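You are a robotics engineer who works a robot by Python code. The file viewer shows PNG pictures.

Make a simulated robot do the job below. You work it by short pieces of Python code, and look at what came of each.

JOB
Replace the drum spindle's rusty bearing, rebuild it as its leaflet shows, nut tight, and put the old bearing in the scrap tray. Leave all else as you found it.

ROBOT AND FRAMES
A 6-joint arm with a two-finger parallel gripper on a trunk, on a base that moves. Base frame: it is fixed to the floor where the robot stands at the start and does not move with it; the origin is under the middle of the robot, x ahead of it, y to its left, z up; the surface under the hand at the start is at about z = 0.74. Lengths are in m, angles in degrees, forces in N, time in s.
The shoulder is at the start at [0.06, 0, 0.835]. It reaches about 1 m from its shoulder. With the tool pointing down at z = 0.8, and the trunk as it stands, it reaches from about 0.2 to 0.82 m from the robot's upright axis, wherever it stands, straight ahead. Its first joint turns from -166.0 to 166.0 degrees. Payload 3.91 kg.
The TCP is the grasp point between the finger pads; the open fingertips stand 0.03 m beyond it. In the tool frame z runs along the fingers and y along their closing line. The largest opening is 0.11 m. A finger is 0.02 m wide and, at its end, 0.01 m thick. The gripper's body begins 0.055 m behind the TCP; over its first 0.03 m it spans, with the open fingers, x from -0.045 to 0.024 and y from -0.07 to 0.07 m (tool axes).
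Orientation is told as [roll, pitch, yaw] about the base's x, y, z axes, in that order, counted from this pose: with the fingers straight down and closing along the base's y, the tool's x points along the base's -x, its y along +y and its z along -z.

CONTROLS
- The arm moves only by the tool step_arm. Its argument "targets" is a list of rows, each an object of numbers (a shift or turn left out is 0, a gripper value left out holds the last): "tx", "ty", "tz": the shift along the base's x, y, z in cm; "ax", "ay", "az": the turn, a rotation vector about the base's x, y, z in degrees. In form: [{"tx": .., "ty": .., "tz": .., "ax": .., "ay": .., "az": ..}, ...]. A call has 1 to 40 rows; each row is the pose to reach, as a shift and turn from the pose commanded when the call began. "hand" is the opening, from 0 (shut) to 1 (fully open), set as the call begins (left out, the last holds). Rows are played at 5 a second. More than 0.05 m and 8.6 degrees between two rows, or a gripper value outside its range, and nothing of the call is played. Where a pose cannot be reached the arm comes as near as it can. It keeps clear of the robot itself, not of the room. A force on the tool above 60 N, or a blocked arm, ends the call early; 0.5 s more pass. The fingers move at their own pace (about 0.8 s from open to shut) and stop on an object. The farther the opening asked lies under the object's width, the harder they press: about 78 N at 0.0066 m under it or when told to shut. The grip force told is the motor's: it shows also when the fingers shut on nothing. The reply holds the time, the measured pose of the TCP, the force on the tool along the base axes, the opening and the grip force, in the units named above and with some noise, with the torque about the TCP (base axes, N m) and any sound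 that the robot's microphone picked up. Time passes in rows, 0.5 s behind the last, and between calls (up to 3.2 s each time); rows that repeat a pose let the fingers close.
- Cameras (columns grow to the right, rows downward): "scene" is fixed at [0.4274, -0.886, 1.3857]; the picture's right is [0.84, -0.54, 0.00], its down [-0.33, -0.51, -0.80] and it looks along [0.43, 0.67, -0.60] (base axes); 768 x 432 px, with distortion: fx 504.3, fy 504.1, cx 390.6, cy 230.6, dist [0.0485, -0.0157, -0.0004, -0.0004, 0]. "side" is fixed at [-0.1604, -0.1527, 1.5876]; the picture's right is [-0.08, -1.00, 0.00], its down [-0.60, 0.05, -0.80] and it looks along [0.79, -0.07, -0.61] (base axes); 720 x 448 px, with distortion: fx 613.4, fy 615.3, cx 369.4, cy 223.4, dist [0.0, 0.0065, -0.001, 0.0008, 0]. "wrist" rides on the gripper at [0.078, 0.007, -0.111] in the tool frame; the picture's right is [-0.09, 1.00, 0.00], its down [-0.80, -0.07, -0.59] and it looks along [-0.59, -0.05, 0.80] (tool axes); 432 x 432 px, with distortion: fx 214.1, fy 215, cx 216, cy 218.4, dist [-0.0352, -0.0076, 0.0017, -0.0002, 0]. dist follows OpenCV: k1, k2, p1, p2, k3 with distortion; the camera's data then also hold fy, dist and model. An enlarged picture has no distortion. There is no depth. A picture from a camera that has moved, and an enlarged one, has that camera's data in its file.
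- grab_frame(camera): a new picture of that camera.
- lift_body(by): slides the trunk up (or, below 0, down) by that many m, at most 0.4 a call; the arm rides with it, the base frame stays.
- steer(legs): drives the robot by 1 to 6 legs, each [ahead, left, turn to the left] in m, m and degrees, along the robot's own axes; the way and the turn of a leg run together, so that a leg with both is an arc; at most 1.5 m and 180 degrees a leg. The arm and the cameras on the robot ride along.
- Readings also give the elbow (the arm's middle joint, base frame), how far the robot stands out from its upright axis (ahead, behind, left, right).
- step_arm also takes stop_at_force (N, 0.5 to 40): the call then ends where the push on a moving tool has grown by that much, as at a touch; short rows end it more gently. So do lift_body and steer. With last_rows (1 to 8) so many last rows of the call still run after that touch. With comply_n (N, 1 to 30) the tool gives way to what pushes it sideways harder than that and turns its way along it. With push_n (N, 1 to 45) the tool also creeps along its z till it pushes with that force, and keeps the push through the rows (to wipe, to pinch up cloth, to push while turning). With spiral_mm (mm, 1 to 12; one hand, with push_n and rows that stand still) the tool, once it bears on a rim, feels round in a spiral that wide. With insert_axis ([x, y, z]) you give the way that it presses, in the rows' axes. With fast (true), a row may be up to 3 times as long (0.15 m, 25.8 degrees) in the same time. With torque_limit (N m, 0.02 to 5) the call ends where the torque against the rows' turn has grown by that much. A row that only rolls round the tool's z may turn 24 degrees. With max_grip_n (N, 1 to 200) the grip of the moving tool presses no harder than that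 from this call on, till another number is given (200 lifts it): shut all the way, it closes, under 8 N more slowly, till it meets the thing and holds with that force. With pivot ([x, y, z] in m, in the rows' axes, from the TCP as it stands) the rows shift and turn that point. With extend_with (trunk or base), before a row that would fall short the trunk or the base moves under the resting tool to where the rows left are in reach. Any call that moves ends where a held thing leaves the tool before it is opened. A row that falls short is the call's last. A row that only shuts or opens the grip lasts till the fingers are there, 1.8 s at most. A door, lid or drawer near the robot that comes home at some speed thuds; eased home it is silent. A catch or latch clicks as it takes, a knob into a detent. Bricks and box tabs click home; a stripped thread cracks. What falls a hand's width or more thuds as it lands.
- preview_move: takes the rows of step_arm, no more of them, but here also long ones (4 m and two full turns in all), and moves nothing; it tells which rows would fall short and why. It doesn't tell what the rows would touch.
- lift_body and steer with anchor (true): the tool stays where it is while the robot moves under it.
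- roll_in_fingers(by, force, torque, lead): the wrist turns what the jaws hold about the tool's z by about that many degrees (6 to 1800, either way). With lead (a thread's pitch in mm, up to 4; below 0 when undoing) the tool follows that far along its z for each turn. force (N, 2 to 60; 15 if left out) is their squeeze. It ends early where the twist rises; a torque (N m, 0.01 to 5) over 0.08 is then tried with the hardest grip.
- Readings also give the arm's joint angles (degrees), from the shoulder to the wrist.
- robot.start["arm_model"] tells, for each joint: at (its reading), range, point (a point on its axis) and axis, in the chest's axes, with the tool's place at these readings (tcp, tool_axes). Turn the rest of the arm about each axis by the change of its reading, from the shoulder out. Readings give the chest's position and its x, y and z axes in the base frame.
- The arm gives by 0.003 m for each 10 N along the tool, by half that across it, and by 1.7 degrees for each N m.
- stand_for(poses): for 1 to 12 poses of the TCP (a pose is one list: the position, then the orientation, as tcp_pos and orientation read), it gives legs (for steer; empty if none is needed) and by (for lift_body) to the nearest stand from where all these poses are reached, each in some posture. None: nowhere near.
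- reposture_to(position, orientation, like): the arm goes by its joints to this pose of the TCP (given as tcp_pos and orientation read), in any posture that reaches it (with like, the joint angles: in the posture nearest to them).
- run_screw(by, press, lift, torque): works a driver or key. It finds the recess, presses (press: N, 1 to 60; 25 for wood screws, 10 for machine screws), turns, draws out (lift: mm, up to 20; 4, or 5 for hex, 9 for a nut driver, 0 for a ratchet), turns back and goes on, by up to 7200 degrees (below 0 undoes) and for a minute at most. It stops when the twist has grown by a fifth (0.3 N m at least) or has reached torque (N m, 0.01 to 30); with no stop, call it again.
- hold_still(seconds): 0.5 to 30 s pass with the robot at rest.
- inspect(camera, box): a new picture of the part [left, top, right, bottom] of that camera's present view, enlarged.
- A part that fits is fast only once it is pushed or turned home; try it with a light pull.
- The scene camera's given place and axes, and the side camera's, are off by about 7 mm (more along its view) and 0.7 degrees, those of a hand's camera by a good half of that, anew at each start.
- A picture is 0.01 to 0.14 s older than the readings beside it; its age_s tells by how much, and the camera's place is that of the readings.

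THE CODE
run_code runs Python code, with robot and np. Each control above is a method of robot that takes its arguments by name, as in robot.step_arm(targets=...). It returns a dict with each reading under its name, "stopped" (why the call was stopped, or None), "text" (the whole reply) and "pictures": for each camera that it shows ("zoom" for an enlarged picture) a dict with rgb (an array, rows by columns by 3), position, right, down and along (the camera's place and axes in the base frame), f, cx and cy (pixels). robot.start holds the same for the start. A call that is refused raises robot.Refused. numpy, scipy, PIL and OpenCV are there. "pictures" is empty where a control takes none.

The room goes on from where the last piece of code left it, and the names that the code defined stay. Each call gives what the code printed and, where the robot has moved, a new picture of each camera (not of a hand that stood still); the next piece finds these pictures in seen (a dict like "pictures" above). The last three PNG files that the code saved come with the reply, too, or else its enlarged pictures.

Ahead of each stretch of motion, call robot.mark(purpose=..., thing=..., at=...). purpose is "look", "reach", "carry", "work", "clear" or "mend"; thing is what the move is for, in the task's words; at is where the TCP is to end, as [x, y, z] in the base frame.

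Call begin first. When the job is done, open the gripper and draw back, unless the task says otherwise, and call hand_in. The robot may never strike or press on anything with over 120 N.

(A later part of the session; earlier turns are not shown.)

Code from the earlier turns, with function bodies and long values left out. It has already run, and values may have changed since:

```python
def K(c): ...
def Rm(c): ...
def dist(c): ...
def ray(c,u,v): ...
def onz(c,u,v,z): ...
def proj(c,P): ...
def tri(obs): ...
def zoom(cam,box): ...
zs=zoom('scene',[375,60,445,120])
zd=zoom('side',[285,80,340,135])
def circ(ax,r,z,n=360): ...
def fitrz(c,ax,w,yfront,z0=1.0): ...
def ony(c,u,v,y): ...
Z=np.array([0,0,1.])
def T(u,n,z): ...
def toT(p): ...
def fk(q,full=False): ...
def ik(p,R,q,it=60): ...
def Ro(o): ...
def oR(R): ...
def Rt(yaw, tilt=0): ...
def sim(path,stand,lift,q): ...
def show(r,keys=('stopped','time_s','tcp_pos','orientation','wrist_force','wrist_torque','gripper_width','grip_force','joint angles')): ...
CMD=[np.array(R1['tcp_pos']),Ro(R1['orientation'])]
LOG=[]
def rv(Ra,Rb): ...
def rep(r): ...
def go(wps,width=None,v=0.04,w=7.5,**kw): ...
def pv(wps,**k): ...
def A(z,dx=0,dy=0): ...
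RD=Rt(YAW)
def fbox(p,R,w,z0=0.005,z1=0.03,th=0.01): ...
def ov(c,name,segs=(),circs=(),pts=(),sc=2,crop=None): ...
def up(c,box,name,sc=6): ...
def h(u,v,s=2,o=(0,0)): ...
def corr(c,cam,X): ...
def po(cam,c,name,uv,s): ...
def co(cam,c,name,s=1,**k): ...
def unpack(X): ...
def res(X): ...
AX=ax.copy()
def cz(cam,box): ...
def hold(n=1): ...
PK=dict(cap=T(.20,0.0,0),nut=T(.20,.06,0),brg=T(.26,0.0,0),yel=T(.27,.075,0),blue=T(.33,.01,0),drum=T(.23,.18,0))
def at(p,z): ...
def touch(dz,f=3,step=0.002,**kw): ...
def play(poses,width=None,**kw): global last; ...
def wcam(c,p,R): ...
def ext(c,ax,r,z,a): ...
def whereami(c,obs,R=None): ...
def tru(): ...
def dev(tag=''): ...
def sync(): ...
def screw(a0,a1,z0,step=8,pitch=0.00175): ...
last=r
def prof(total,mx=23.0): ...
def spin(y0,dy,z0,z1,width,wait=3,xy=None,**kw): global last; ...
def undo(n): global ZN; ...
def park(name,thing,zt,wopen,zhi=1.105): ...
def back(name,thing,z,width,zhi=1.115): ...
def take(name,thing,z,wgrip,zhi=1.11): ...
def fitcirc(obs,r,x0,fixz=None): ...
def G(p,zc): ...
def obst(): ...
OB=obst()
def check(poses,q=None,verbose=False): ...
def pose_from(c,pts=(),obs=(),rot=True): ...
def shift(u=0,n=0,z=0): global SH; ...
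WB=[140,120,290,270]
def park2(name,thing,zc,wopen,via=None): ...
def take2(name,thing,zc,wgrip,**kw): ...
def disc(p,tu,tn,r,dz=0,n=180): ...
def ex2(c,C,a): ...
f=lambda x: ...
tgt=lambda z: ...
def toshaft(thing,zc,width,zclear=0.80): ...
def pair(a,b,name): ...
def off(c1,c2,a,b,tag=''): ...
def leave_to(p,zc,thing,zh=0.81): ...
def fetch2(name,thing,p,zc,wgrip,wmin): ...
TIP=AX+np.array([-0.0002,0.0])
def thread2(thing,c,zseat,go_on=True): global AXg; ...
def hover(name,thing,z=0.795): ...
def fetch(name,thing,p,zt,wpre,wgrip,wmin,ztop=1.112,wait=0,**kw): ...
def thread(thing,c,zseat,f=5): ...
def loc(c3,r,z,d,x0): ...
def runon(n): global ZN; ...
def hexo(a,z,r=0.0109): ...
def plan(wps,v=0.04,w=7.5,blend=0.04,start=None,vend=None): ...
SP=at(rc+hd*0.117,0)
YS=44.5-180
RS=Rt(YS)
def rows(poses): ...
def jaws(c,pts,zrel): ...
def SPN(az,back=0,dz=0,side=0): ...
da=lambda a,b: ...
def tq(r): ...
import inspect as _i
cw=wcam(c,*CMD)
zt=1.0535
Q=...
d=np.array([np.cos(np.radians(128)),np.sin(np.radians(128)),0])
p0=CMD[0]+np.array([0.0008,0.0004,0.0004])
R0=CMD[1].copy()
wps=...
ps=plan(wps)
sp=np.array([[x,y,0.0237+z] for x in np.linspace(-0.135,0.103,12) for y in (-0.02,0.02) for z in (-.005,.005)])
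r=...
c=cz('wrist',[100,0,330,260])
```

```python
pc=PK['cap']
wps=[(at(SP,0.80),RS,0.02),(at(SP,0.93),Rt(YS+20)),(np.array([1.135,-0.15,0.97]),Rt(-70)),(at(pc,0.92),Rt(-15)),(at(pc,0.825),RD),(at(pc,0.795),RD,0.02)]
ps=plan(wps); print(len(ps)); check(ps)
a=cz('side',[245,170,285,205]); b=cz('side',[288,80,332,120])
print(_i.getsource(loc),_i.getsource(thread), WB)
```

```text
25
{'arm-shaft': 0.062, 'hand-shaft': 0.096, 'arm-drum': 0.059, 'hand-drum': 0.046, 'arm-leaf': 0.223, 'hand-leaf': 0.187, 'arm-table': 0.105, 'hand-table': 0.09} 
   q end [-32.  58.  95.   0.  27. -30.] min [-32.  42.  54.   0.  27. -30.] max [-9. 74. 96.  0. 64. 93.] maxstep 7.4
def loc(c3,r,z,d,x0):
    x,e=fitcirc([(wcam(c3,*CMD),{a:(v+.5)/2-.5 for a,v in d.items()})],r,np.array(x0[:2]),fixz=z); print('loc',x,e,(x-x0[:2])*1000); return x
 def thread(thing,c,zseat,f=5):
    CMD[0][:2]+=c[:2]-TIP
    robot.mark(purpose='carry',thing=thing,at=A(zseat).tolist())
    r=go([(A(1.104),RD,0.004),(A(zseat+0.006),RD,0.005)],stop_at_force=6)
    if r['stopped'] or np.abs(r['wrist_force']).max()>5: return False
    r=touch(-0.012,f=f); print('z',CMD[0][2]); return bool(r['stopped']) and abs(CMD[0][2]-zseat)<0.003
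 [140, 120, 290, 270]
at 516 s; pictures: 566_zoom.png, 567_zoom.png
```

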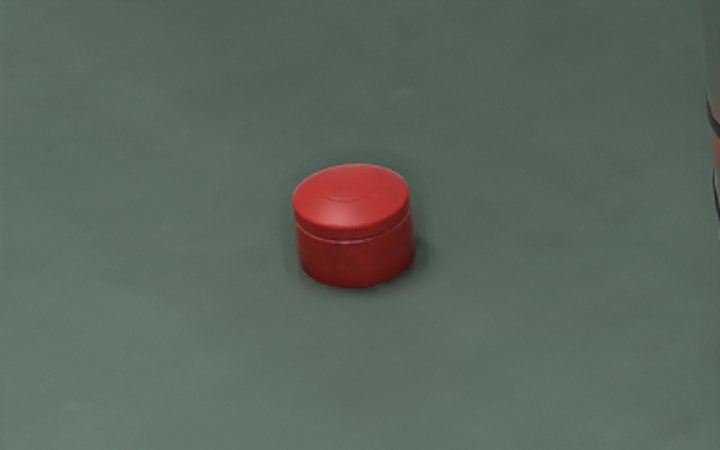

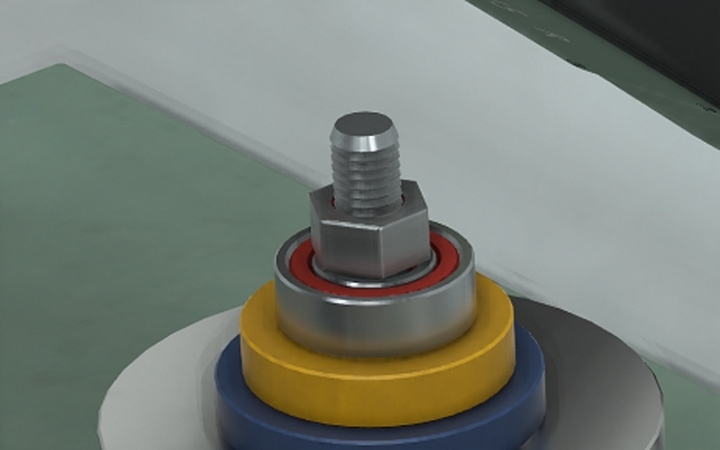

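```python
wps=[(at(SP,0.80),RS,0.02),(at(SP,0.93),Rt(YS+20)),(np.array([1.15,-0.14,0.97]),Rt(-70)),(at(pc,0.92),Rt(-10)),(at(pc,0.825),RD),(at(pc,0.795),RD,0.02)]
ps=plan(wps); check(ps)
robot.mark(purpose='clear',thing='spanner',at=at(SP,0.80).tolist())
r=play(hold(2),width=0.038)
robot.mark(purpose='reach',thing='cap',at=at(pc,0.7712).tolist())
r=play(ps); dev()
c3=cz('wrist',[130,90,300,260])
import PIL.Image as I
I.fromarray(c3['rgb']).resize((864,864),I.LANCZOS).save('a.png')
```

```text
{'arm-shaft': 0.062, 'hand-shaft': 0.107, 'arm-drum': 0.059, 'hand-drum': 0.058, 'arm-leaf': 0.223, 'hand-leaf': 0.188, 'arm-table': 0.105, 'hand-table': 0.09} 
   q end [-32.  58.  95.   0.  27. -30.] min [-32.  42.  54.   0.  27. -30.] max [-9. 74. 96.  0. 64. 93.] maxstep 7.3
t=516.5 p=[1.1404, -0.2836, 0.7701] o=[-0.2, 0.0, -135.3] F=[-1.0, 0.4, 0.1] M=[-0.02, 0.01, 0.0] w=0.0373 g=0.0 err(mm)=[-0.   0.6  0.2]  {'mean force': [0.15, -0.14, 0.09]}
t=522.1 p=[1.1074, -0.0088, 0.795] o=[0.1, -0.1, 10.7] F=[-0.5, -0.1, -0.4] M=[-0.04, 0.0, 0.04] w=0.0373 g=0.1 err(mm)=[-0.   0.8  0. ]  
 true [ 1.1088 -0.0081  0.7955] true-cmd mm [1.42 1.49 0.47] deg [ 0.09 -0.05  0.22]
at 522 s; pictures: scene, wrist, side, a.png
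```

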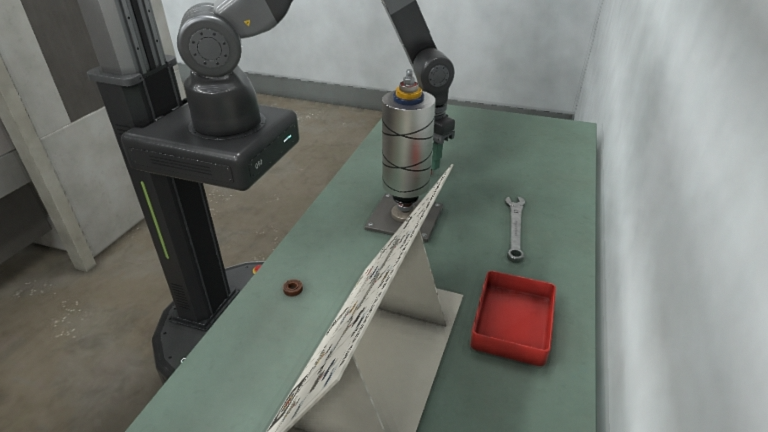

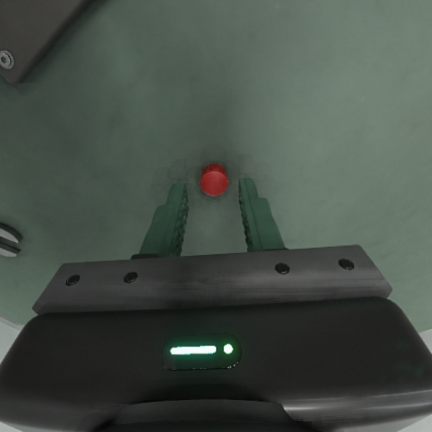

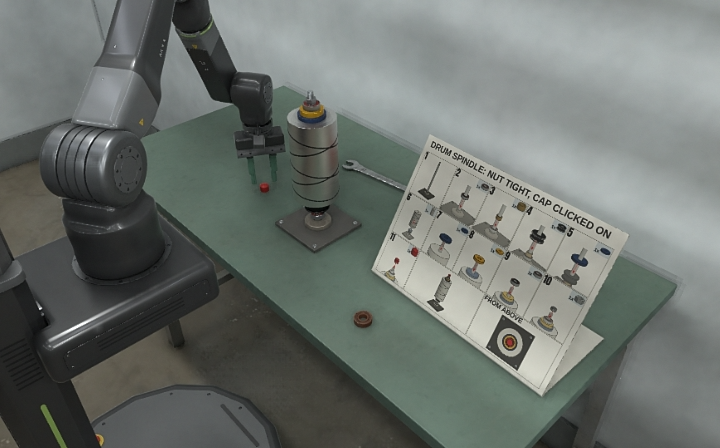

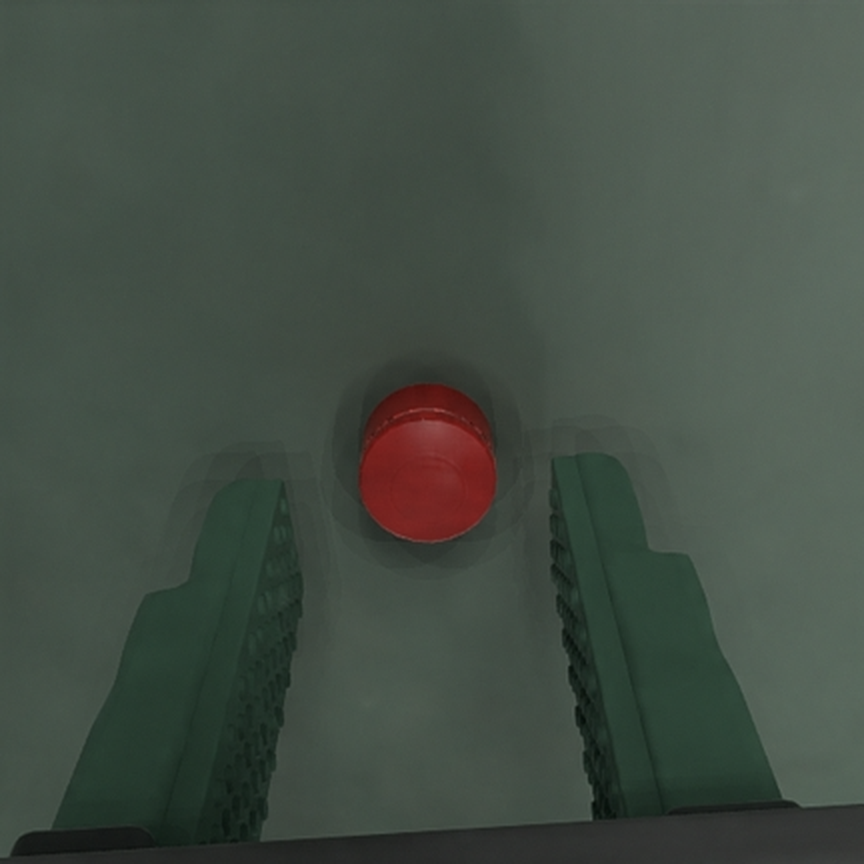

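```python
for z in (0.7535,0.7545):
    x=loc(c3,0.011,z,dict(L=360,R=496,B=542),pc)
x=loc(c3,0.011,0.7408,dict(T=384,L=363,R=493),pc)
x=loc(c3,0.011,0.7538,dict(L=360,R=496,B=542,T=419),pc)
for r_ in LOG[:25]: print(r_['time_s'],r_['tcp_pos'],r_['orientation'],r_['wrist_force'],r_['gripper_width'],r_['grip_force'],r_['stopped'] and r_['stopped'][:40],[ (k,r_[k]) for k in r_ if 'sound' in k or 'heard' in k])
```

```text
loc [ 1.1053 -0.009 ] [-0.8  0.8  0.1] [-2.113   0.6076]
loc [ 1.1047 -0.0091] [-1.   1.   0.1] [-2.6885  0.5593]
loc [ 1.1053 -0.0091] [ 0.  -0.3  0.3] [-2.1558  0.5582]
loc [ 1.1054 -0.009 ] [-0.8  0.8  0.7 -0.5] [-2.0541  0.6141]
10.2 [0.9558, -0.1309, 1.1349] [-0.1, 0.0, 10.6] [0.4, 0.4, 0.0] 0.0496 0.0 None []
11.8 [0.9513, -0.1342, 1.0898] [0.0, 0.0, 10.6] [0.9, -0.4, -0.4] 0.0356 0.1 None []
13.4 [0.9526, -0.1345, 1.0888] [-0.5, 0.1, 10.5] [-0.7, -5.7, 0.8] 0.0207 38.5 None []
15.3 [0.9516, -0.1358, 1.1206] [-0.1, 0.1, 10.5] [-0.2, -0.2, 0.2] 0.0211 38.7 None [('heard', 'pop')]
18.9 [1.107, -0.0099, 0.7783] [-0.2, 0.1, 10.5] [-0.4, 0.4, -0.1] 0.0211 38.7 None []
20.3 [1.1074, -0.0078, 0.7714] [-0.1, 0.2, 10.5] [-0.3, 0.2, -0.2] 0.0211 38.4 stopped in row 5: the force on the tool  []
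21.5 [1.1063, -0.0083, 0.7703] [-0.1, 0.2, 10.5] [0.3, 0.8, 0.2] 0.0378 0.0 None []
26.4 [0.9503, -0.1354, 1.0763] [0.0, 0.0, 10.6] [0.6, -0.2, -0.6] 0.0378 0.0 None []
28.0 [0.9519, -0.1347, 1.076] [0.0, 0.0, 10.5] [-0.2, 0.6, 0.4] 0.0179 78.4 None []
28.9 [0.952, -0.1347, 1.076] [-0.1, 0.1, 12.0] [-1.6, -2.6, 1.4] 0.018 77.9 None []
29.9 [0.952, -0.1346, 1.076] [-0.1, 0.1, 15.8] [0.3, -3.1, 0.8] 0.018 77.9 None []
30.8 [0.952, -0.1346, 1.0761] [-0.3, 0.1, 35.1] [-0.8, -2.4, 1.8] 0.018 77.5 None []
32.1 [0.9521, -0.1347, 1.0764] [-0.2, 0.0, 100.4] [-1.4, -4.0, 2.4] 0.0179 77.8 None []
32.3 [0.9521, -0.1347, 1.0764] [-0.2, 0.0, 100.8] [-1.1, -2.6, 1.0] 0.0179 77.9 None []
103.4 [0.9525, -0.137, 1.0793] [-0.3, 0.4, 160.7] [-0.8, -0.1, 0.2] 0.0294 0.0 None []
108.0 [0.9522, -0.1372, 1.08] [0.0, 0.0, 100.9] [1.5, 4.0, -1.7] 0.0182 22.1 None []
112.6 [0.952, -0.1375, 1.0798] [-0.2, 0.0, 161.1] [-0.1, -0.3, 0.3] 0.0294 0.1 None []
117.3 [0.9518, -0.1374, 1.0837] [0.2, 0.2, 101.3] [-0.9, 0.2, -0.6] 0.0181 22.1 None []
118.5 [0.9514, -0.136, 1.09] [0.0, 0.2, 101.1] [0.2, -0.3, 0.2] 0.0181 22.6 None []
120.0 [0.953, -0.1366, 1.1118] [0.0, 0.2, 101.1] [0.4, -0.2, -0.9] 0.0181 22.6 None []
125.1 [1.147, -0.0556, 0.775] [-0.2, 0.1, 10.9] [-0.1, 0.5, -0.2] 0.0181 22.3 None []
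126.5 [1.1469, -0.0577, 0.7699] [-0.1, 0.1, 10.9] [0.0, -0.3, 1.8] 0.0181 22.4 stopped in row 5: the force on the tool  []
127.9 [1.1451, -0.0566, 0.7709] [-0.1, 0.1, 10.9] [0.5, 0.5, -0.4] 0.0362 0.0 None []
132.3 [0.9514, -0.1369, 1.0656] [-0.2, 0.1, 10.8] [-0.5, 0.8, 1.2] 0.0501 0.2 None []
133.8 [0.9522, -0.1354, 1.0637] [-0.1, 0.2, 10.4] [0.4, -1.7, 3.8] 0.0335 29.3 None []
at 522 s; pictures: none, as the robot has not moved
```

```python
pcap=np.array([1.1054,-0.009,0])
robot.mark(purpose='reach',thing='cap',at=at(pcap,0.7715).tolist())
V=fetch('cap','cap',pcap,0.7715,0.038,0.017,0.018,ztop=1.108)
def up(cs,name,s=2):
    ims=[I.fromarray(c['rgb']) for c in cs]; H=max(i.height for i in ims)
    W=sum(i.width for i in ims); o=I.new('RGB',(W,H)); x=0
    for i in ims: o.paste(i,(x,0)); x+=i.width
    o.save(name)
```

```text
t=523.8 p=[1.1058, -0.0092, 0.7718] o=[0.1, -0.1, 10.7] F=[-0.1, -0.1, 0.7] M=[-0.05, -0.01, 0.02] w=0.0373 g=0.0 err(mm)=[ 0.4 -0.2  0.3]  
t=525.3 p=[1.1059, -0.009, 0.7723] o=[0.2, 0.2, 10.7] F=[-1.2, 0.7, -0.4] M=[0.0, 0.02, 0.0] w=0.0206 g=44.0 err(mm)=[0.5 0.  0.8]  {'mean force': [-0.06, -0.08, -0.24]}
t=530.3 p=[0.9526, -0.135, 1.1094] o=[0.2, 0.1, 10.7] F=[0.2, 0.2, 0.1] M=[-0.01, 0.01, 0.0] w=0.0206 g=44.1 err(mm)=[0.6 0.5 1.4]  
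 true [ 0.954  -0.1337  1.1093] true-cmd mm [2.03 1.8  1.29] deg [0.28 0.03 0.06]
at 530 s; pictures: scene, wrist, side, 577_zoom.png, 578_zoom.png, 579_zoom.png
```

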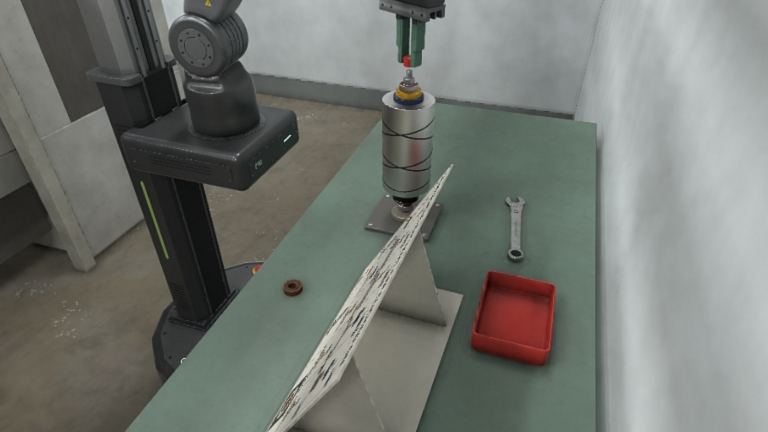

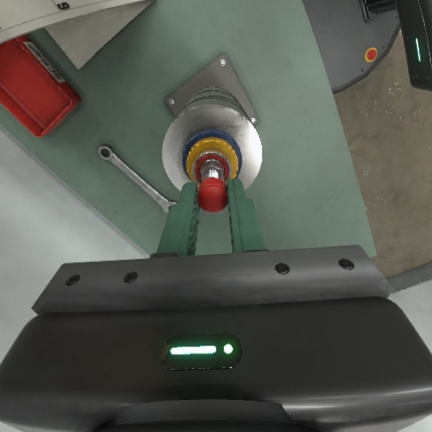

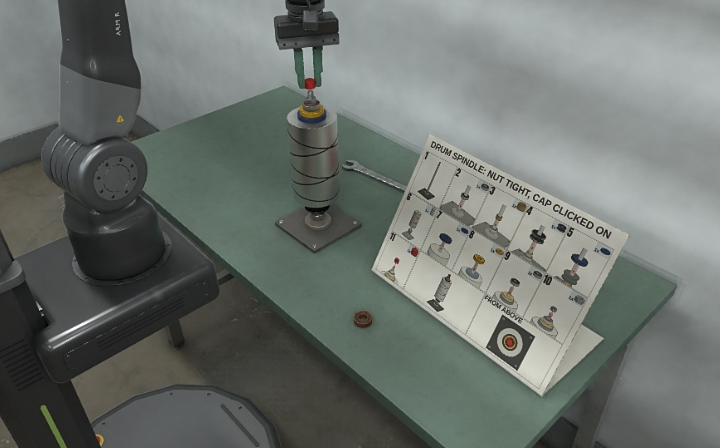

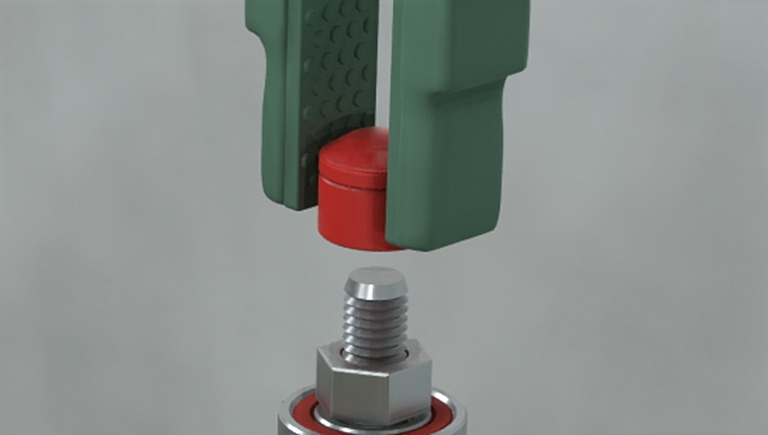

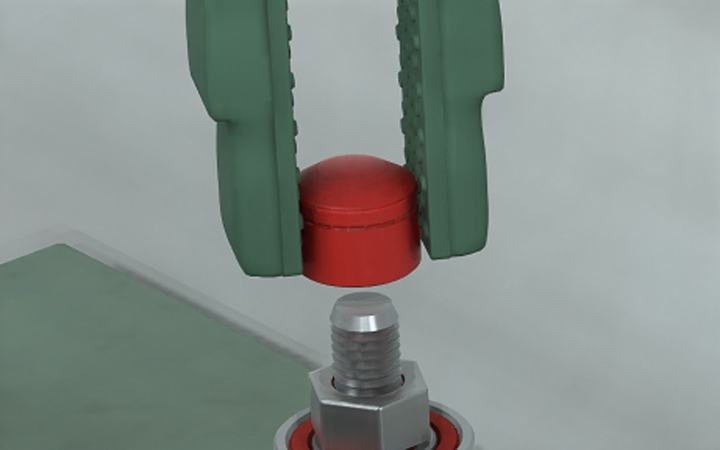

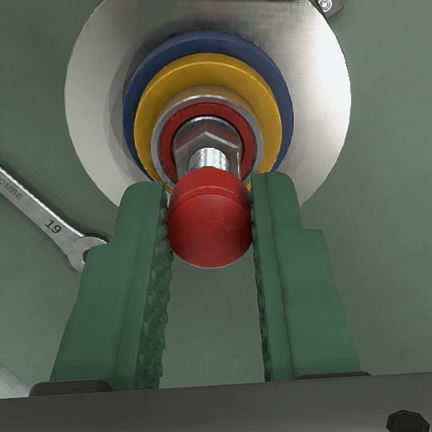

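```python
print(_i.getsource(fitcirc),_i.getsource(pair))
s,sd,w=V
xt,e=fitcirc([(s,dict(L=343.5,R=408)),(sd,dict(L=331,R=399))],0.0059,TIP.copy(),fixz=1.0655); print(xt,e)
xc,e=fitcirc([(s,dict(L=318,B=251)),(sd,dict(L=301.5,R=421,B=287))],0.0108,np.r_[TIP,1.078]); print(xc,e,(xc[:2]-xt)*1000)
```

```text
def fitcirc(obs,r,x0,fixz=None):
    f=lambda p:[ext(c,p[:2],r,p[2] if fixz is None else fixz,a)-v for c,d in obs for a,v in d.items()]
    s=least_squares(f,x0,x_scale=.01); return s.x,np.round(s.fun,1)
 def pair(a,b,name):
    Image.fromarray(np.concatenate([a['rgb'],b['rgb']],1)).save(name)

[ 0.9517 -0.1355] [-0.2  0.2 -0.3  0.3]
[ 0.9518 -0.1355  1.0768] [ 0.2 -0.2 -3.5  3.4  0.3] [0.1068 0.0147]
at 530 s; pictures: none, as the robot has not moved
```

```python
robot.mark(purpose='work',thing='cap (press on)',at=A(1.089).tolist())
p0=CMD[0].copy()
ps=[(at(p0,z),RD) for z in (1.104,1.1005,1.098,1.0955,1.093,1.091,1.0895,1.088,1.0865,1.085,1.0835)]
r=play(ps,stop_at_force=20); print(r['text']); print(CMD[0])
V2=cz('scene',[385,52,435,96]),cz('side',[288,74,332,114])
```

```text
t=532.8 p=[0.9516, -0.1349, 1.0913] o=[-0.1, 0.1, 10.7] F=[-0.1, -1.9, 16.1] M=[-0.02, -0.02, 0.0] w=0.0206 g=43.7 err(mm)=[-0.4  0.6  7.8]  {'heard': 'snap'}
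time_s: 532.8
tcp_pos: [0.9516, -0.1349, 1.0913]
orientation: [-0.1, 0.1, 10.7]
wrist_force: [-0.1, -1.9, 16.1]
wrist_torque: [-0.02, -0.02, 0.0]
gripper_width: 0.0206
grip_force: 43.7
joint angles: [-7.4, 21.8, 0.0, 93.0, -0.2, 65.1, -54.9]
elbow: [0.78, 0.1229, 1.493]
joints allow a turn about the tool's z of: [220.0, -110.0]
trunk travel left (down, up): [-0.49, 0.05]
robot x, y, heading: [0.662, 0.2462, -51.5]
stands out: [0.545, 0.28, 0.28, 0.28]
chest position: [0.6597, 0.2505, 1.0747]
chest axes: [[0.6207, -0.7841, 0.0001], [0.7841, 0.6207, 0.0002], [-0.0002, 0.0, 1.0]]
heard: snap
[ 0.952  -0.1355  1.0835]
at 533 s; pictures: scene, wrist, side, 582_zoom.png, 583_zoom.png
```

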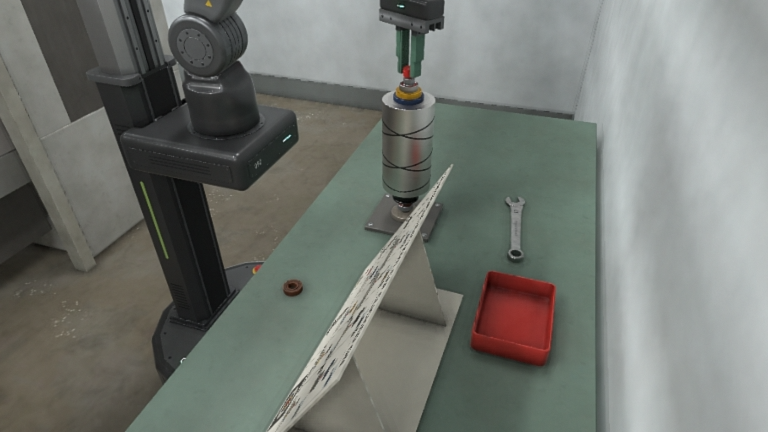

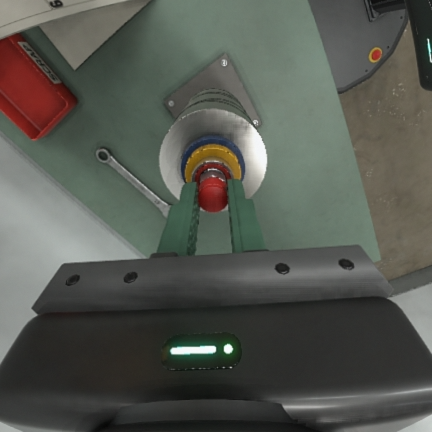

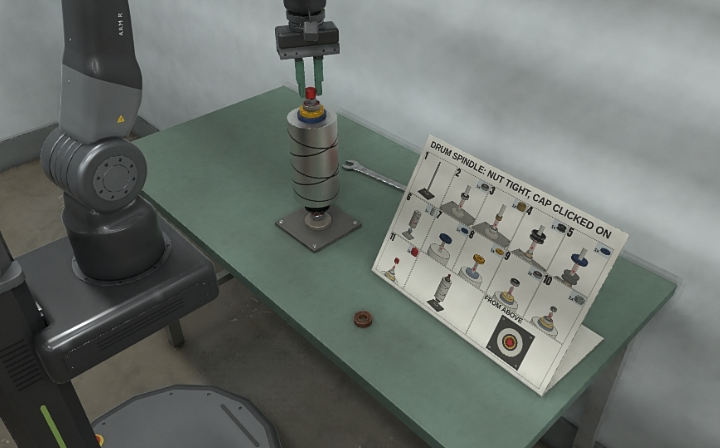

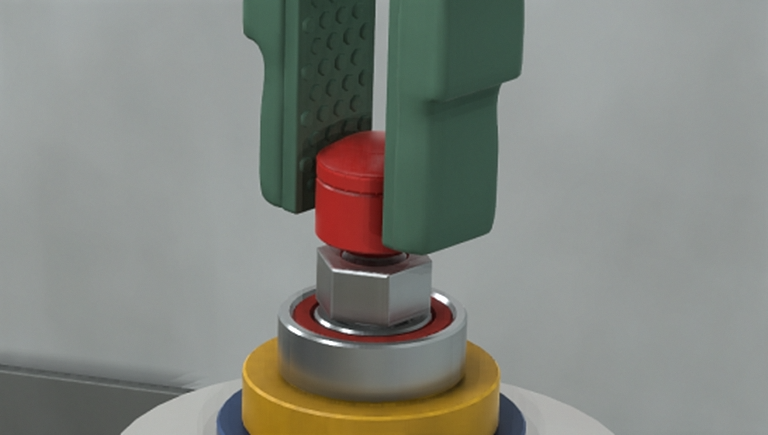

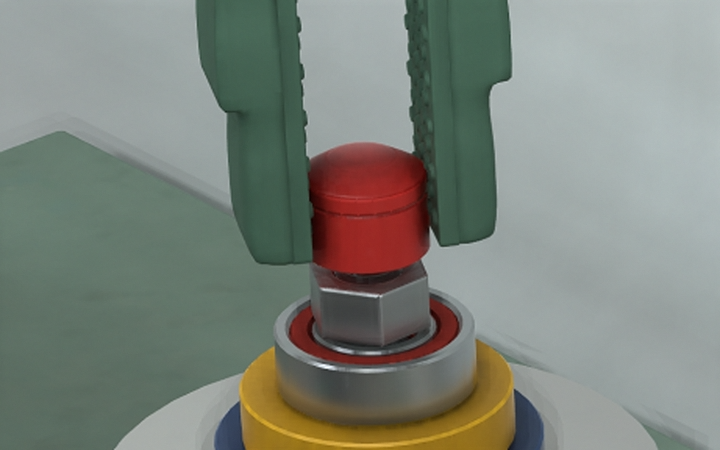

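```python
xc,e=fitcirc([(V2[0],dict(L=316,B=254)),(V2[1],dict(L=312,R=430,B=274))],0.0103,np.r_[TIP,1.06]); print(xc,e)
robot.mark(purpose='work',thing='cap (light pull)',at=A(1.0915).tolist())
r=play([(at(p0,z),RD) for z in (1.087,1.0895,1.091,1.0915)]); print(r.get('heard'))
a=cz('scene',[375,60,445,120]); b=cz('side',[285,80,340,135])
pair(zs,a,'a.png'); pair(zd,b,'b.png')
```

```text
[ 0.9508 -0.1362  1.0586] [ 0.2 -0.5 -0.7  0.8  0.5]
t=533.8 p=[0.9517, -0.135, 1.0912] o=[0.2, 0.3, 10.7] F=[-3.0, -0.5, -3.9] M=[0.0, 0.06, 0.02] w=0.0206 g=44.2 err(mm)=[-0.3  0.5 -0.3]  
None
at 534 s; pictures: scene, wrist, side, a.png, b.png
```

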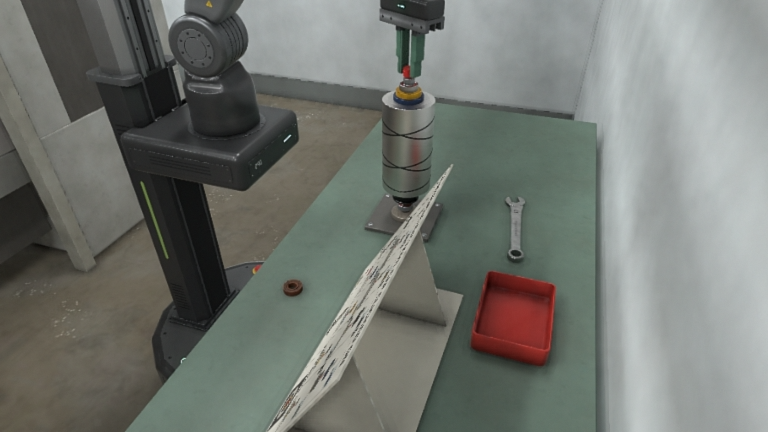

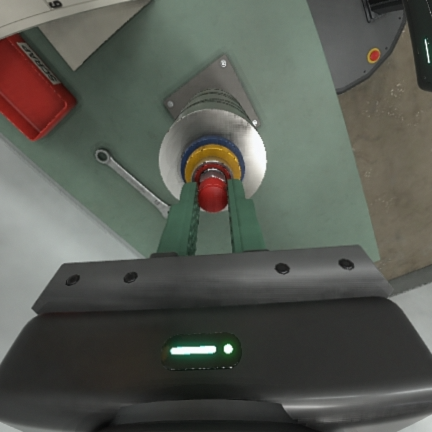

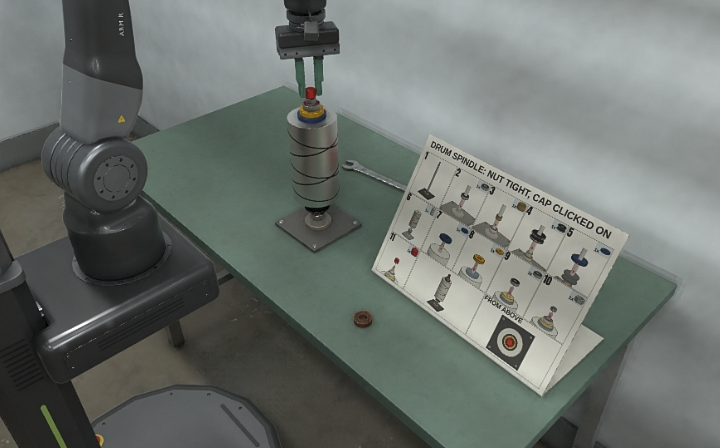

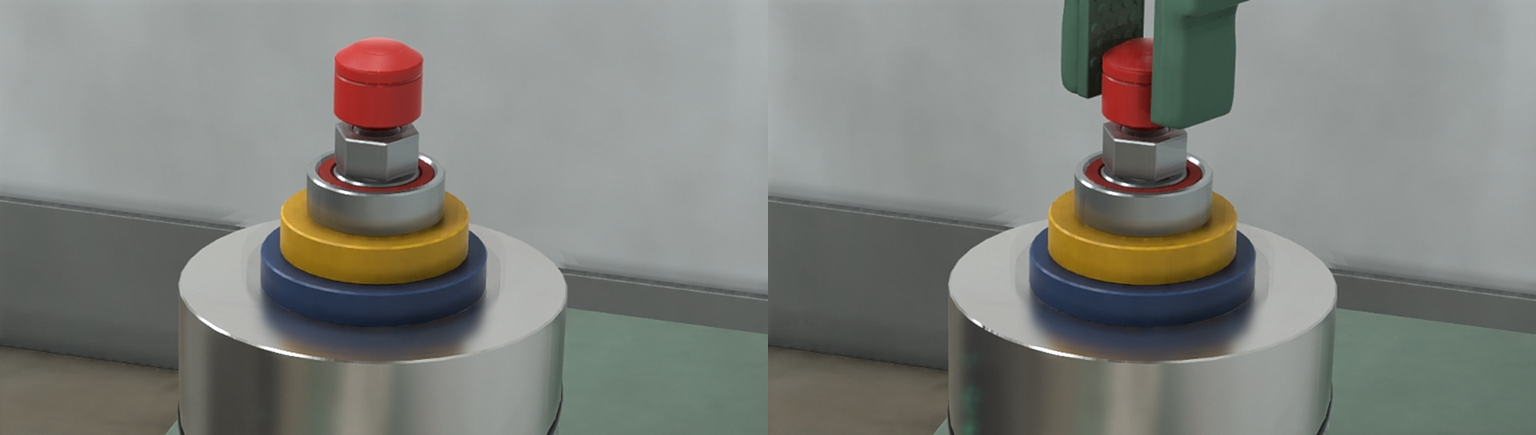

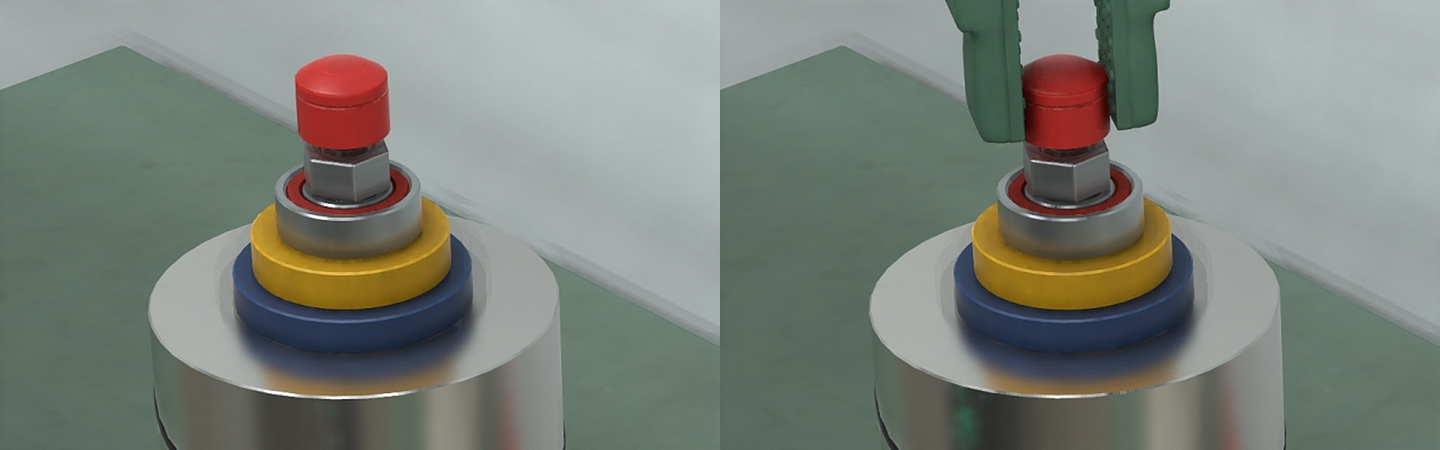

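```python
t1=cz('scene',[440,255,590,375]); t2=cz('scene',[273,272,313,302]); t3=cz('side',[343,304,383,334])
print({k:(v.min(0),v.max(0),len(v)) for k,v in OB.items()})
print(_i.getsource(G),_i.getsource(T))
```

```text
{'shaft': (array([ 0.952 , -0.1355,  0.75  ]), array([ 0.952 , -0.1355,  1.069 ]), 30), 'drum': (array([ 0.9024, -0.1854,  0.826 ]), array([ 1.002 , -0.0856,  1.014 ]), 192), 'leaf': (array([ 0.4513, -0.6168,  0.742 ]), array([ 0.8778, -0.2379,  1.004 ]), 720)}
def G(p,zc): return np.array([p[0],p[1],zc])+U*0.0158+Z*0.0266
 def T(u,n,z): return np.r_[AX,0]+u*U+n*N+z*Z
at 534 s; pictures: 589_zoom.png, 590_zoom.png, 591_zoom.png
```

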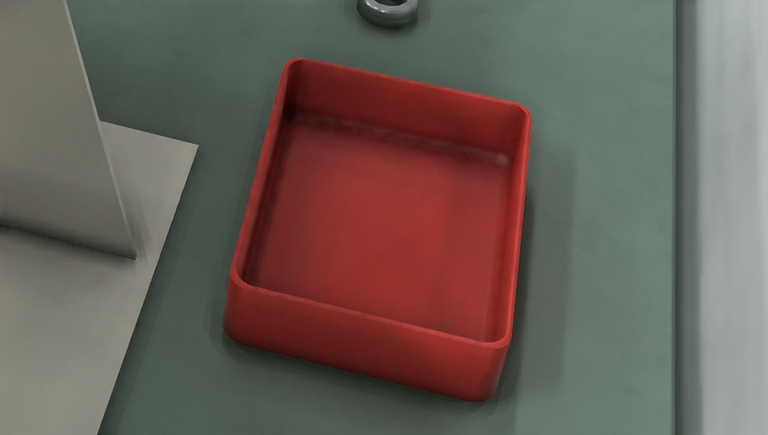

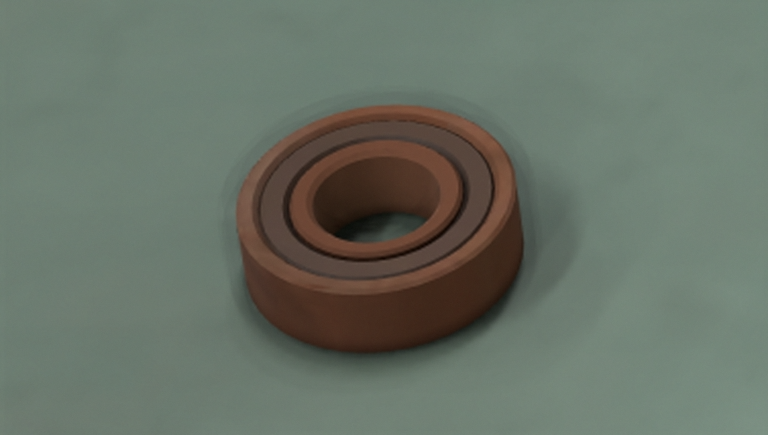

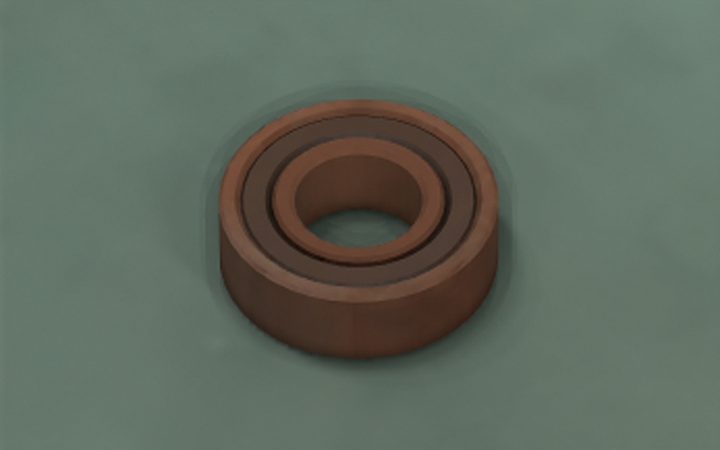

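```python
xo,e=fitcirc([(t2,dict(L=237,R=517,T=104)),(t3,dict(L=219,R=498,T=98))],0.0175,np.r_[PK['old'][:2],0.75]); print(xo,e,PK['old'],toT(xo))
for zr in (0.775,0.78,0.785):
    C=[onz(t1,*v,zr) for v in ((286,55),(535,107),(511,352),(226,281))]
    print(zr,[np.round(toT(c),3) for c in C],np.mean(C,0),[round(np.linalg.norm(C[i]-C[i-1]),3) for i in range(4)])
B=[onz(t1,*v,0.7405) for v in ((220,338),(490,406))]; print([np.round(toT(b),3) for b in B])
print('foot',[np.round(toT(onz(t1,*v,0.742)),3) for v in ((199,145),(100,433),(135,259),(100,121))])
L=np.array([toT(p) for p in OB['leaf']]); print(L.min(0),L.max(0))
print(toT(np.array([0.662,0.246,0])))
wc=wcam(robot.grab_frame(camera='wrist')['pictures']['wrist'],*CMD) if False else None
cw=cz('wrist',[0,20,120,160])
```

```text
[ 0.6494 -0.2137  0.7498] [-0.4  0.3  0.3 -0.6  0.5 -0.2] [ 0.6487 -0.2138  0.    ] [-0.2844 -0.1297  0.7498]
0.775 [array([-0.158,  0.204,  0.775]), array([-0.158,  0.326,  0.775]), array([-0.317,  0.325,  0.775]), array([-0.316,  0.203,  0.775])] [ 0.9342 -0.4903  0.775 ] [np.float64(0.158), np.float64(0.122), np.float64(0.159), np.float64(0.122)]
0.78 [array([-0.164,  0.204,  0.78 ]), array([-0.164,  0.325,  0.78 ]), array([-0.322,  0.324,  0.78 ]), array([-0.32 ,  0.204,  0.78 ])] [ 0.93   -0.4935  0.78  ] [np.float64(0.157), np.float64(0.121), np.float64(0.158), np.float64(0.121)]
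0.785 [array([-0.17 ,  0.205,  0.785]), array([-0.17 ,  0.325,  0.785]), array([-0.326,  0.324,  0.785]), array([-0.325,  0.204,  0.785])] [ 0.9259 -0.4967  0.785 ] [np.float64(0.155), np.float64(0.12), np.float64(0.157), np.float64(0.12)]
[array([-0.318,  0.205,  0.74 ]), array([-0.319,  0.323,  0.74 ])]
foot [array([-0.201,  0.171,  0.742]), array([-0.387,  0.166,  0.742]), array([-0.286,  0.158,  0.742]), array([-0.2  ,  0.12 ,  0.742])]
[-0.6221 -0.0363  0.742 ] [-0.192   0.1282  1.004 ]
[ 0.0147 -0.479   0.    ]
at 534 s; pictures: 592_zoom.png
```

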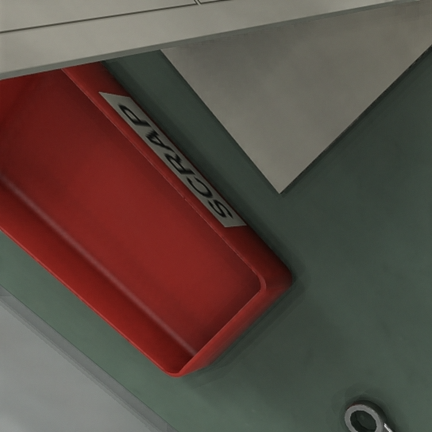

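```python
OB['cap']=np.array([A(z) for z in np.linspace(1.05,1.077,5)])
OB['strut']=np.array([T(-0.286,n0+(n1-n0)*s,z) for z in np.linspace(0.742,0.98,13) for (n0,n1) in [(-0.03+(z-0.742)*0.6,0.16-(z-0.742)*0.15)] for s in np.linspace(0,1,6)])
po=xo.copy()
for yaw in (10.6,39):
    R=Rt(yaw)
    w1=[(A(1.125),RD,0.02),(np.r_[(AX[:2]*0.55+po[:2]*0.45),1.10],Rt((yaw+10.6)/2)),(at(po,0.95),R),(at(po,0.82),R),(at(po,0.793),R,0.02)]
    ps=plan(w1); print('yaw',yaw,len(ps)); q=check(ps)
    for (u,n) in ((-0.2,0.265),(-0.22,0.265),(-0.238,0.265),(-0.21,0.275)):
        pt=T(u,n,0)
        w2=[(at(po,0.80),R,0.02),(T(-0.27,-0.10,1.0),R),(T(-0.25,0.02,1.085),R),(T(u-0.01,n-0.05,1.085),R),(at(pt,1.0),R),(at(pt,0.82),R),(at(pt,0.778),R,0.015)]
        ps2=plan(w2,start=(at(po,0.771),R)); print('  ',u,n,len(ps2)); check(ps2,q)
```

```text
yaw 10.6 18
{'arm-shaft': 0.098, 'hand-shaft': 0.083, 'arm-drum': 0.148, 'hand-drum': 0.137, 'arm-leaf': 0.125, 'hand-leaf': 0.064, 'arm-cap': 0.09, 'hand-cap': 0.075, 'arm-strut': 0.123, 'hand-strut': 0.062, 'arm-table': 0.122, 'hand-table': 0.107} 
   q end [ 36.  57. 102.   0.  21. -99.] min [ -7.  17.  91.   0.  21. -99.] max [ 36.  57. 103.   0.  70. -55.] maxstep 5.5
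   -0.2 0.265 27
{'arm-shaft': 0.043, 'hand-shaft': 0.178, 'arm-drum': 0.049, 'hand-drum': 0.169, 'arm-leaf': 0.052, 'hand-leaf': 0.056, 'arm-cap': 0.039, 'hand-cap': 0.175, 'arm-strut': 0.103, 'hand-strut': 0.053, 'arm-table': 0.106, 'hand-table': 0.091} 
   q end [ 12.  81.  35.   0.  64. -74.] min [ 12.  31.  34.   0.  19. -99.] max [ 36.  81. 103.   0.  84. -74.] maxstep 8.1
   -0.22 0.265 27
{'arm-shaft': 0.051, 'hand-shaft': 0.184, 'arm-drum': 0.052, 'hand-drum': 0.172, 'arm-leaf': 0.037, 'hand-leaf': 0.055, 'arm-cap': 0.047, 'hand-cap': 0.181, 'arm-strut': 0.093, 'hand-strut': 0.053, 'arm-table': 0.106, 'hand-table': 0.091} 
   q end [ 13.  82.  33.   0.  65. -75.] min [ 13.  31.  32.   0.  19. -99.] max [ 36.  82. 103.   0.  85. -75.] maxstep 8.6
   -0.238 0.265 27
{'arm-shaft': 0.058, 'hand-shaft': 0.186, 'arm-drum': 0.054, 'hand-drum': 0.172, 'arm-leaf': 0.025, 'hand-leaf': 0.056, 'arm-cap': 0.054, 'hand-cap': 0.183, 'arm-strut': 0.086, 'hand-strut': 0.053, 'arm-table': 0.106, 'hand-table': 0.091} 
   q end [ 15.  83.  31.   0.  66. -77.] min [ 15.  31.  30.   0.  19. -99.] max [ 36.  83. 103.   0.  86. -77.] maxstep 9.1
   -0.21 0.275 27
{'arm-shaft': 0.042, 'hand-shaft': 0.182, 'arm-drum': 0.045, 'hand-drum': 0.172, 'arm-leaf': 0.047, 'hand-leaf': 0.056, 'arm-cap': 0.039, 'hand-cap': 0.179, 'arm-strut': 0.107, 'hand-strut': 0.053, 'arm-table': 0.106, 'hand-table': 0.091} 
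   q end [ 12.  83.  31.   0.  66. -75.] min [ 12.  31.  30.   0.  19. -99.] max [ 36.  83. 103.   0.  86. -75.] maxstep 9.0
yaw 39 18
{'arm-shaft': 0.098, 'hand-shaft': 0.083, 'arm-drum': 0.148, 'hand-drum': 0.133, 'arm-leaf': 0.125, 'hand-leaf': 0.073, 'arm-cap': 0.09, 'hand-cap': 0.075, 'arm-strut': 0.123, 'hand-strut': 0.072, 'arm-table': 0.122, 'hand-table': 0.107} 
   q end [  36.   57.  102.    0.   21. -127.] min [  -7.   17.   91.    0.   21. -127.] max [ 36.  57. 103.   0.  70. -55.] maxstep 8.9
   -0.2 0.265 27
{'arm-shaft': 0.043, 'hand-shaft': 0.202, 'arm-drum': 0.049, 'hand-drum': 0.179, 'arm-leaf': 0.052, 'hand-leaf': 0.057, 'arm-cap': 0.039, 'hand-cap': 0.199, 'arm-strut': 0.103, 'hand-strut': 0.063, 'arm-table': 0.106, 'hand-table': 0.091} 
   q end [  12.   81.   35.    0.   64. -102.] min [  12.   31.   34.    0.   19. -127.] max [  36.   81.  103.    0.   84. -102.] maxstep 8.1
   -0.22 0.265 27
{'arm-shaft': 0.051, 'hand-shaft': 0.21, 'arm-drum': 0.052, 'hand-drum': 0.179, 'arm-leaf': 0.037, 'hand-leaf': 0.058, 'arm-cap': 0.047, 'hand-cap': 0.208, 'arm-strut': 0.093, 'hand-strut': 0.057, 'arm-table': 0.106, 'hand-table': 0.091} 
   q end [  13.   82.   33.    0.   65. -104.] min [  13.   31.   32.    0.   19. -127.] max [  36.   82.  103.    0.   85. -104.] maxstep 8.6
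   -0.238 0.265 27
{'arm-shaft': 0.058, 'hand-shaft': 0.216, 'arm-drum': 0.054, 'hand-drum': 0.179, 'arm-leaf': 0.025, 'hand-leaf': 0.057, 'arm-cap': 0.054, 'hand-cap': 0.214, 'arm-strut': 0.086, 'hand-strut': 0.046, 'arm-table': 0.106, 'hand-table': 0.091} 
   q end [  15.   83.   31.    0.   66. -105.] min [  15.   31.   30.    0.   19. -127.] max [  36.   83.  103.    0.   86. -105.] maxstep 9.1
   -0.21 0.275 27
{'arm-shaft': 0.042, 'hand-shaft': 0.207, 'arm-drum': 0.045, 'hand-drum': 0.179, 'arm-leaf': 0.047, 'hand-leaf': 0.065, 'arm-cap': 0.039, 'hand-cap': 0.205, 'arm-strut': 0.107, 'hand-strut': 0.063, 'arm-table': 0.106, 'hand-table': 0.091} 
   q end [  12.   83.   31.    0.   66. -103.] min [  12.   31.   30.    0.   19. -127.] max [  36.   83.  103.    0.   86. -103.] maxstep 9.0
at 534 s; pictures: none, as the robot has not moved
```

```python
robot.mark(purpose='clear',thing='cap',at=A(1.125).tolist())
r=play([(at(p0,1.0905),RD)]*2,width=0.052)
w1=[(A(1.128),RD,0.02),(np.r_[(AX[:2]*0.55+po[:2]*0.45),1.10],RD),(at(po,0.95),RD),(at(po,0.82),RD),(at(po,0.793),RD,0.02)]
ps=plan(w1); check(ps)
robot.mark(purpose='reach',thing='old bearing',at=at(po,0.7705).tolist())
r=play(ps); dev()
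c3=cz('wrist',[130,90,300,260])
I.fromarray(c3['rgb']).resize((864,864),I.LANCZOS).save('a.png')
```

```text
t=535.6 p=[0.953, -0.1346, 1.0912] o=[0.2, 0.2, 10.7] F=[-0.6, 0.5, -0.6] M=[-0.02, 0.0, -0.01] w=0.0516 g=0.0 err(mm)=[1.  0.9 0.7]  
{'arm-shaft': 0.098, 'hand-shaft': 0.083, 'arm-drum': 0.148, 'hand-drum': 0.137, 'arm-leaf': 0.125, 'hand-leaf': 0.064, 'arm-cap': 0.09, 'hand-cap': 0.075, 'arm-strut': 0.123, 'hand-strut': 0.062, 'arm-table': 0.122, 'hand-table': 0.107} 
   q end [ 36.  57. 102.   0.  21. -99.] min [ -7.  17.  91.   0.  21. -99.] max [ 36.  57. 103.   0.  70. -55.] maxstep 5.6
t=540.2 p=[0.6509, -0.2133, 0.7938] o=[0.2, 0.1, 10.6] F=[0.4, 0.5, 0.6] M=[0.03, 0.0, 0.02] w=0.0516 g=0.0 err(mm)=[1.5 0.4 0.8]  
 true [ 0.6533 -0.2141  0.7931] true-cmd mm [ 3.88 -0.49  0.12] deg [0.21 0.14 0.1 ]
at 540 s; pictures: scene, wrist, side, a.png
```

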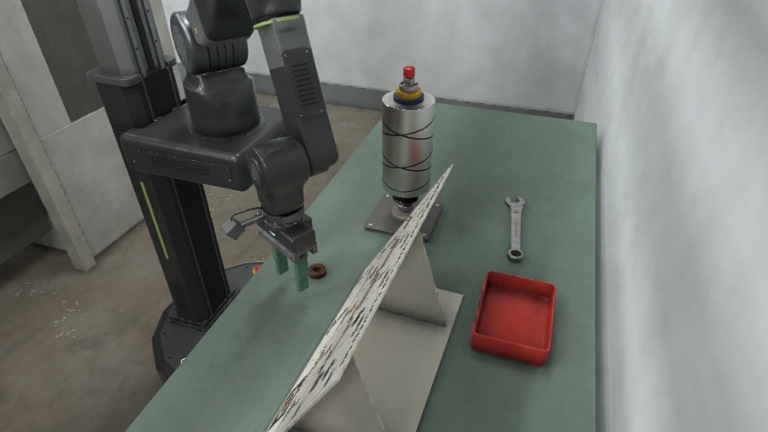

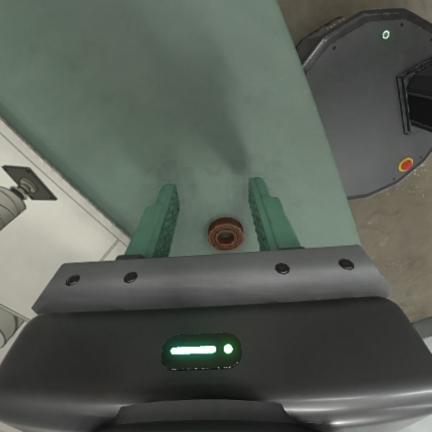

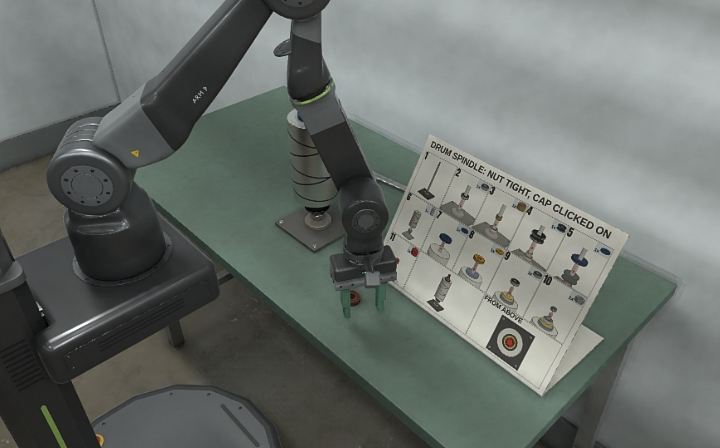

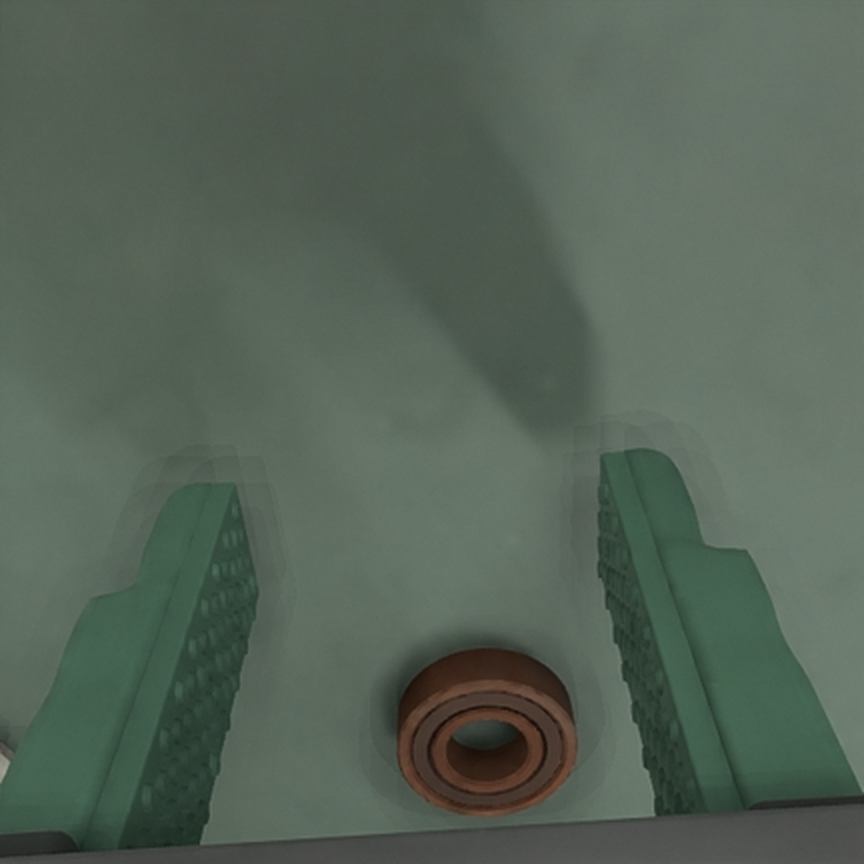

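```python
print(last['text'])
xn=loc(c3,0.0175,0.7502,dict(L=397,R=577,B=815,T=681),po)
t2=cz('scene',[297,256,337,286]); t3=cz('side',[333,283,373,313]); c4=cz('wrist',[130,90,300,260])
print(np.abs(c4['rgb'].astype(int)-c3['rgb']).mean(), toT(np.r_[xn,0]))
```

```text
time_s: 540.2
tcp_pos: [0.6509, -0.2133, 0.7938]
orientation: [0.2, 0.1, 10.6]
wrist_force: [0.4, 0.5, 0.6]
wrist_torque: [0.03, 0.0, 0.02]
gripper_width: 0.0516
grip_force: 0.0
joint angles: [35.6, 56.5, 0.0, 102.4, -0.5, 21.2, -97.4]
elbow: [0.712, -0.127, 1.3557]
joints allow a turn about the tool's z of: [270.0, -70.0]
trunk travel left (down, up): [-0.49, 0.05]
robot x, y, heading: [0.662, 0.2463, -51.5]
stands out: [0.456, 0.28, 0.28, 0.387]
chest position: [0.6593, 0.2499, 1.0749]
chest axes: [[0.6207, -0.784, -0.001], [0.784, 0.6207, 0.0011], [-0.0003, -0.0015, 1.0]]
loc [ 0.7041 -0.1966] [-0.7  0.7  0.9 -0.7] [54.7137 17.0806]
2.985625285779607 [-0.2311 -0.1085  0.    ]
at 540 s; pictures: 598_zoom.png, 599_zoom.png, 600_zoom.png
```

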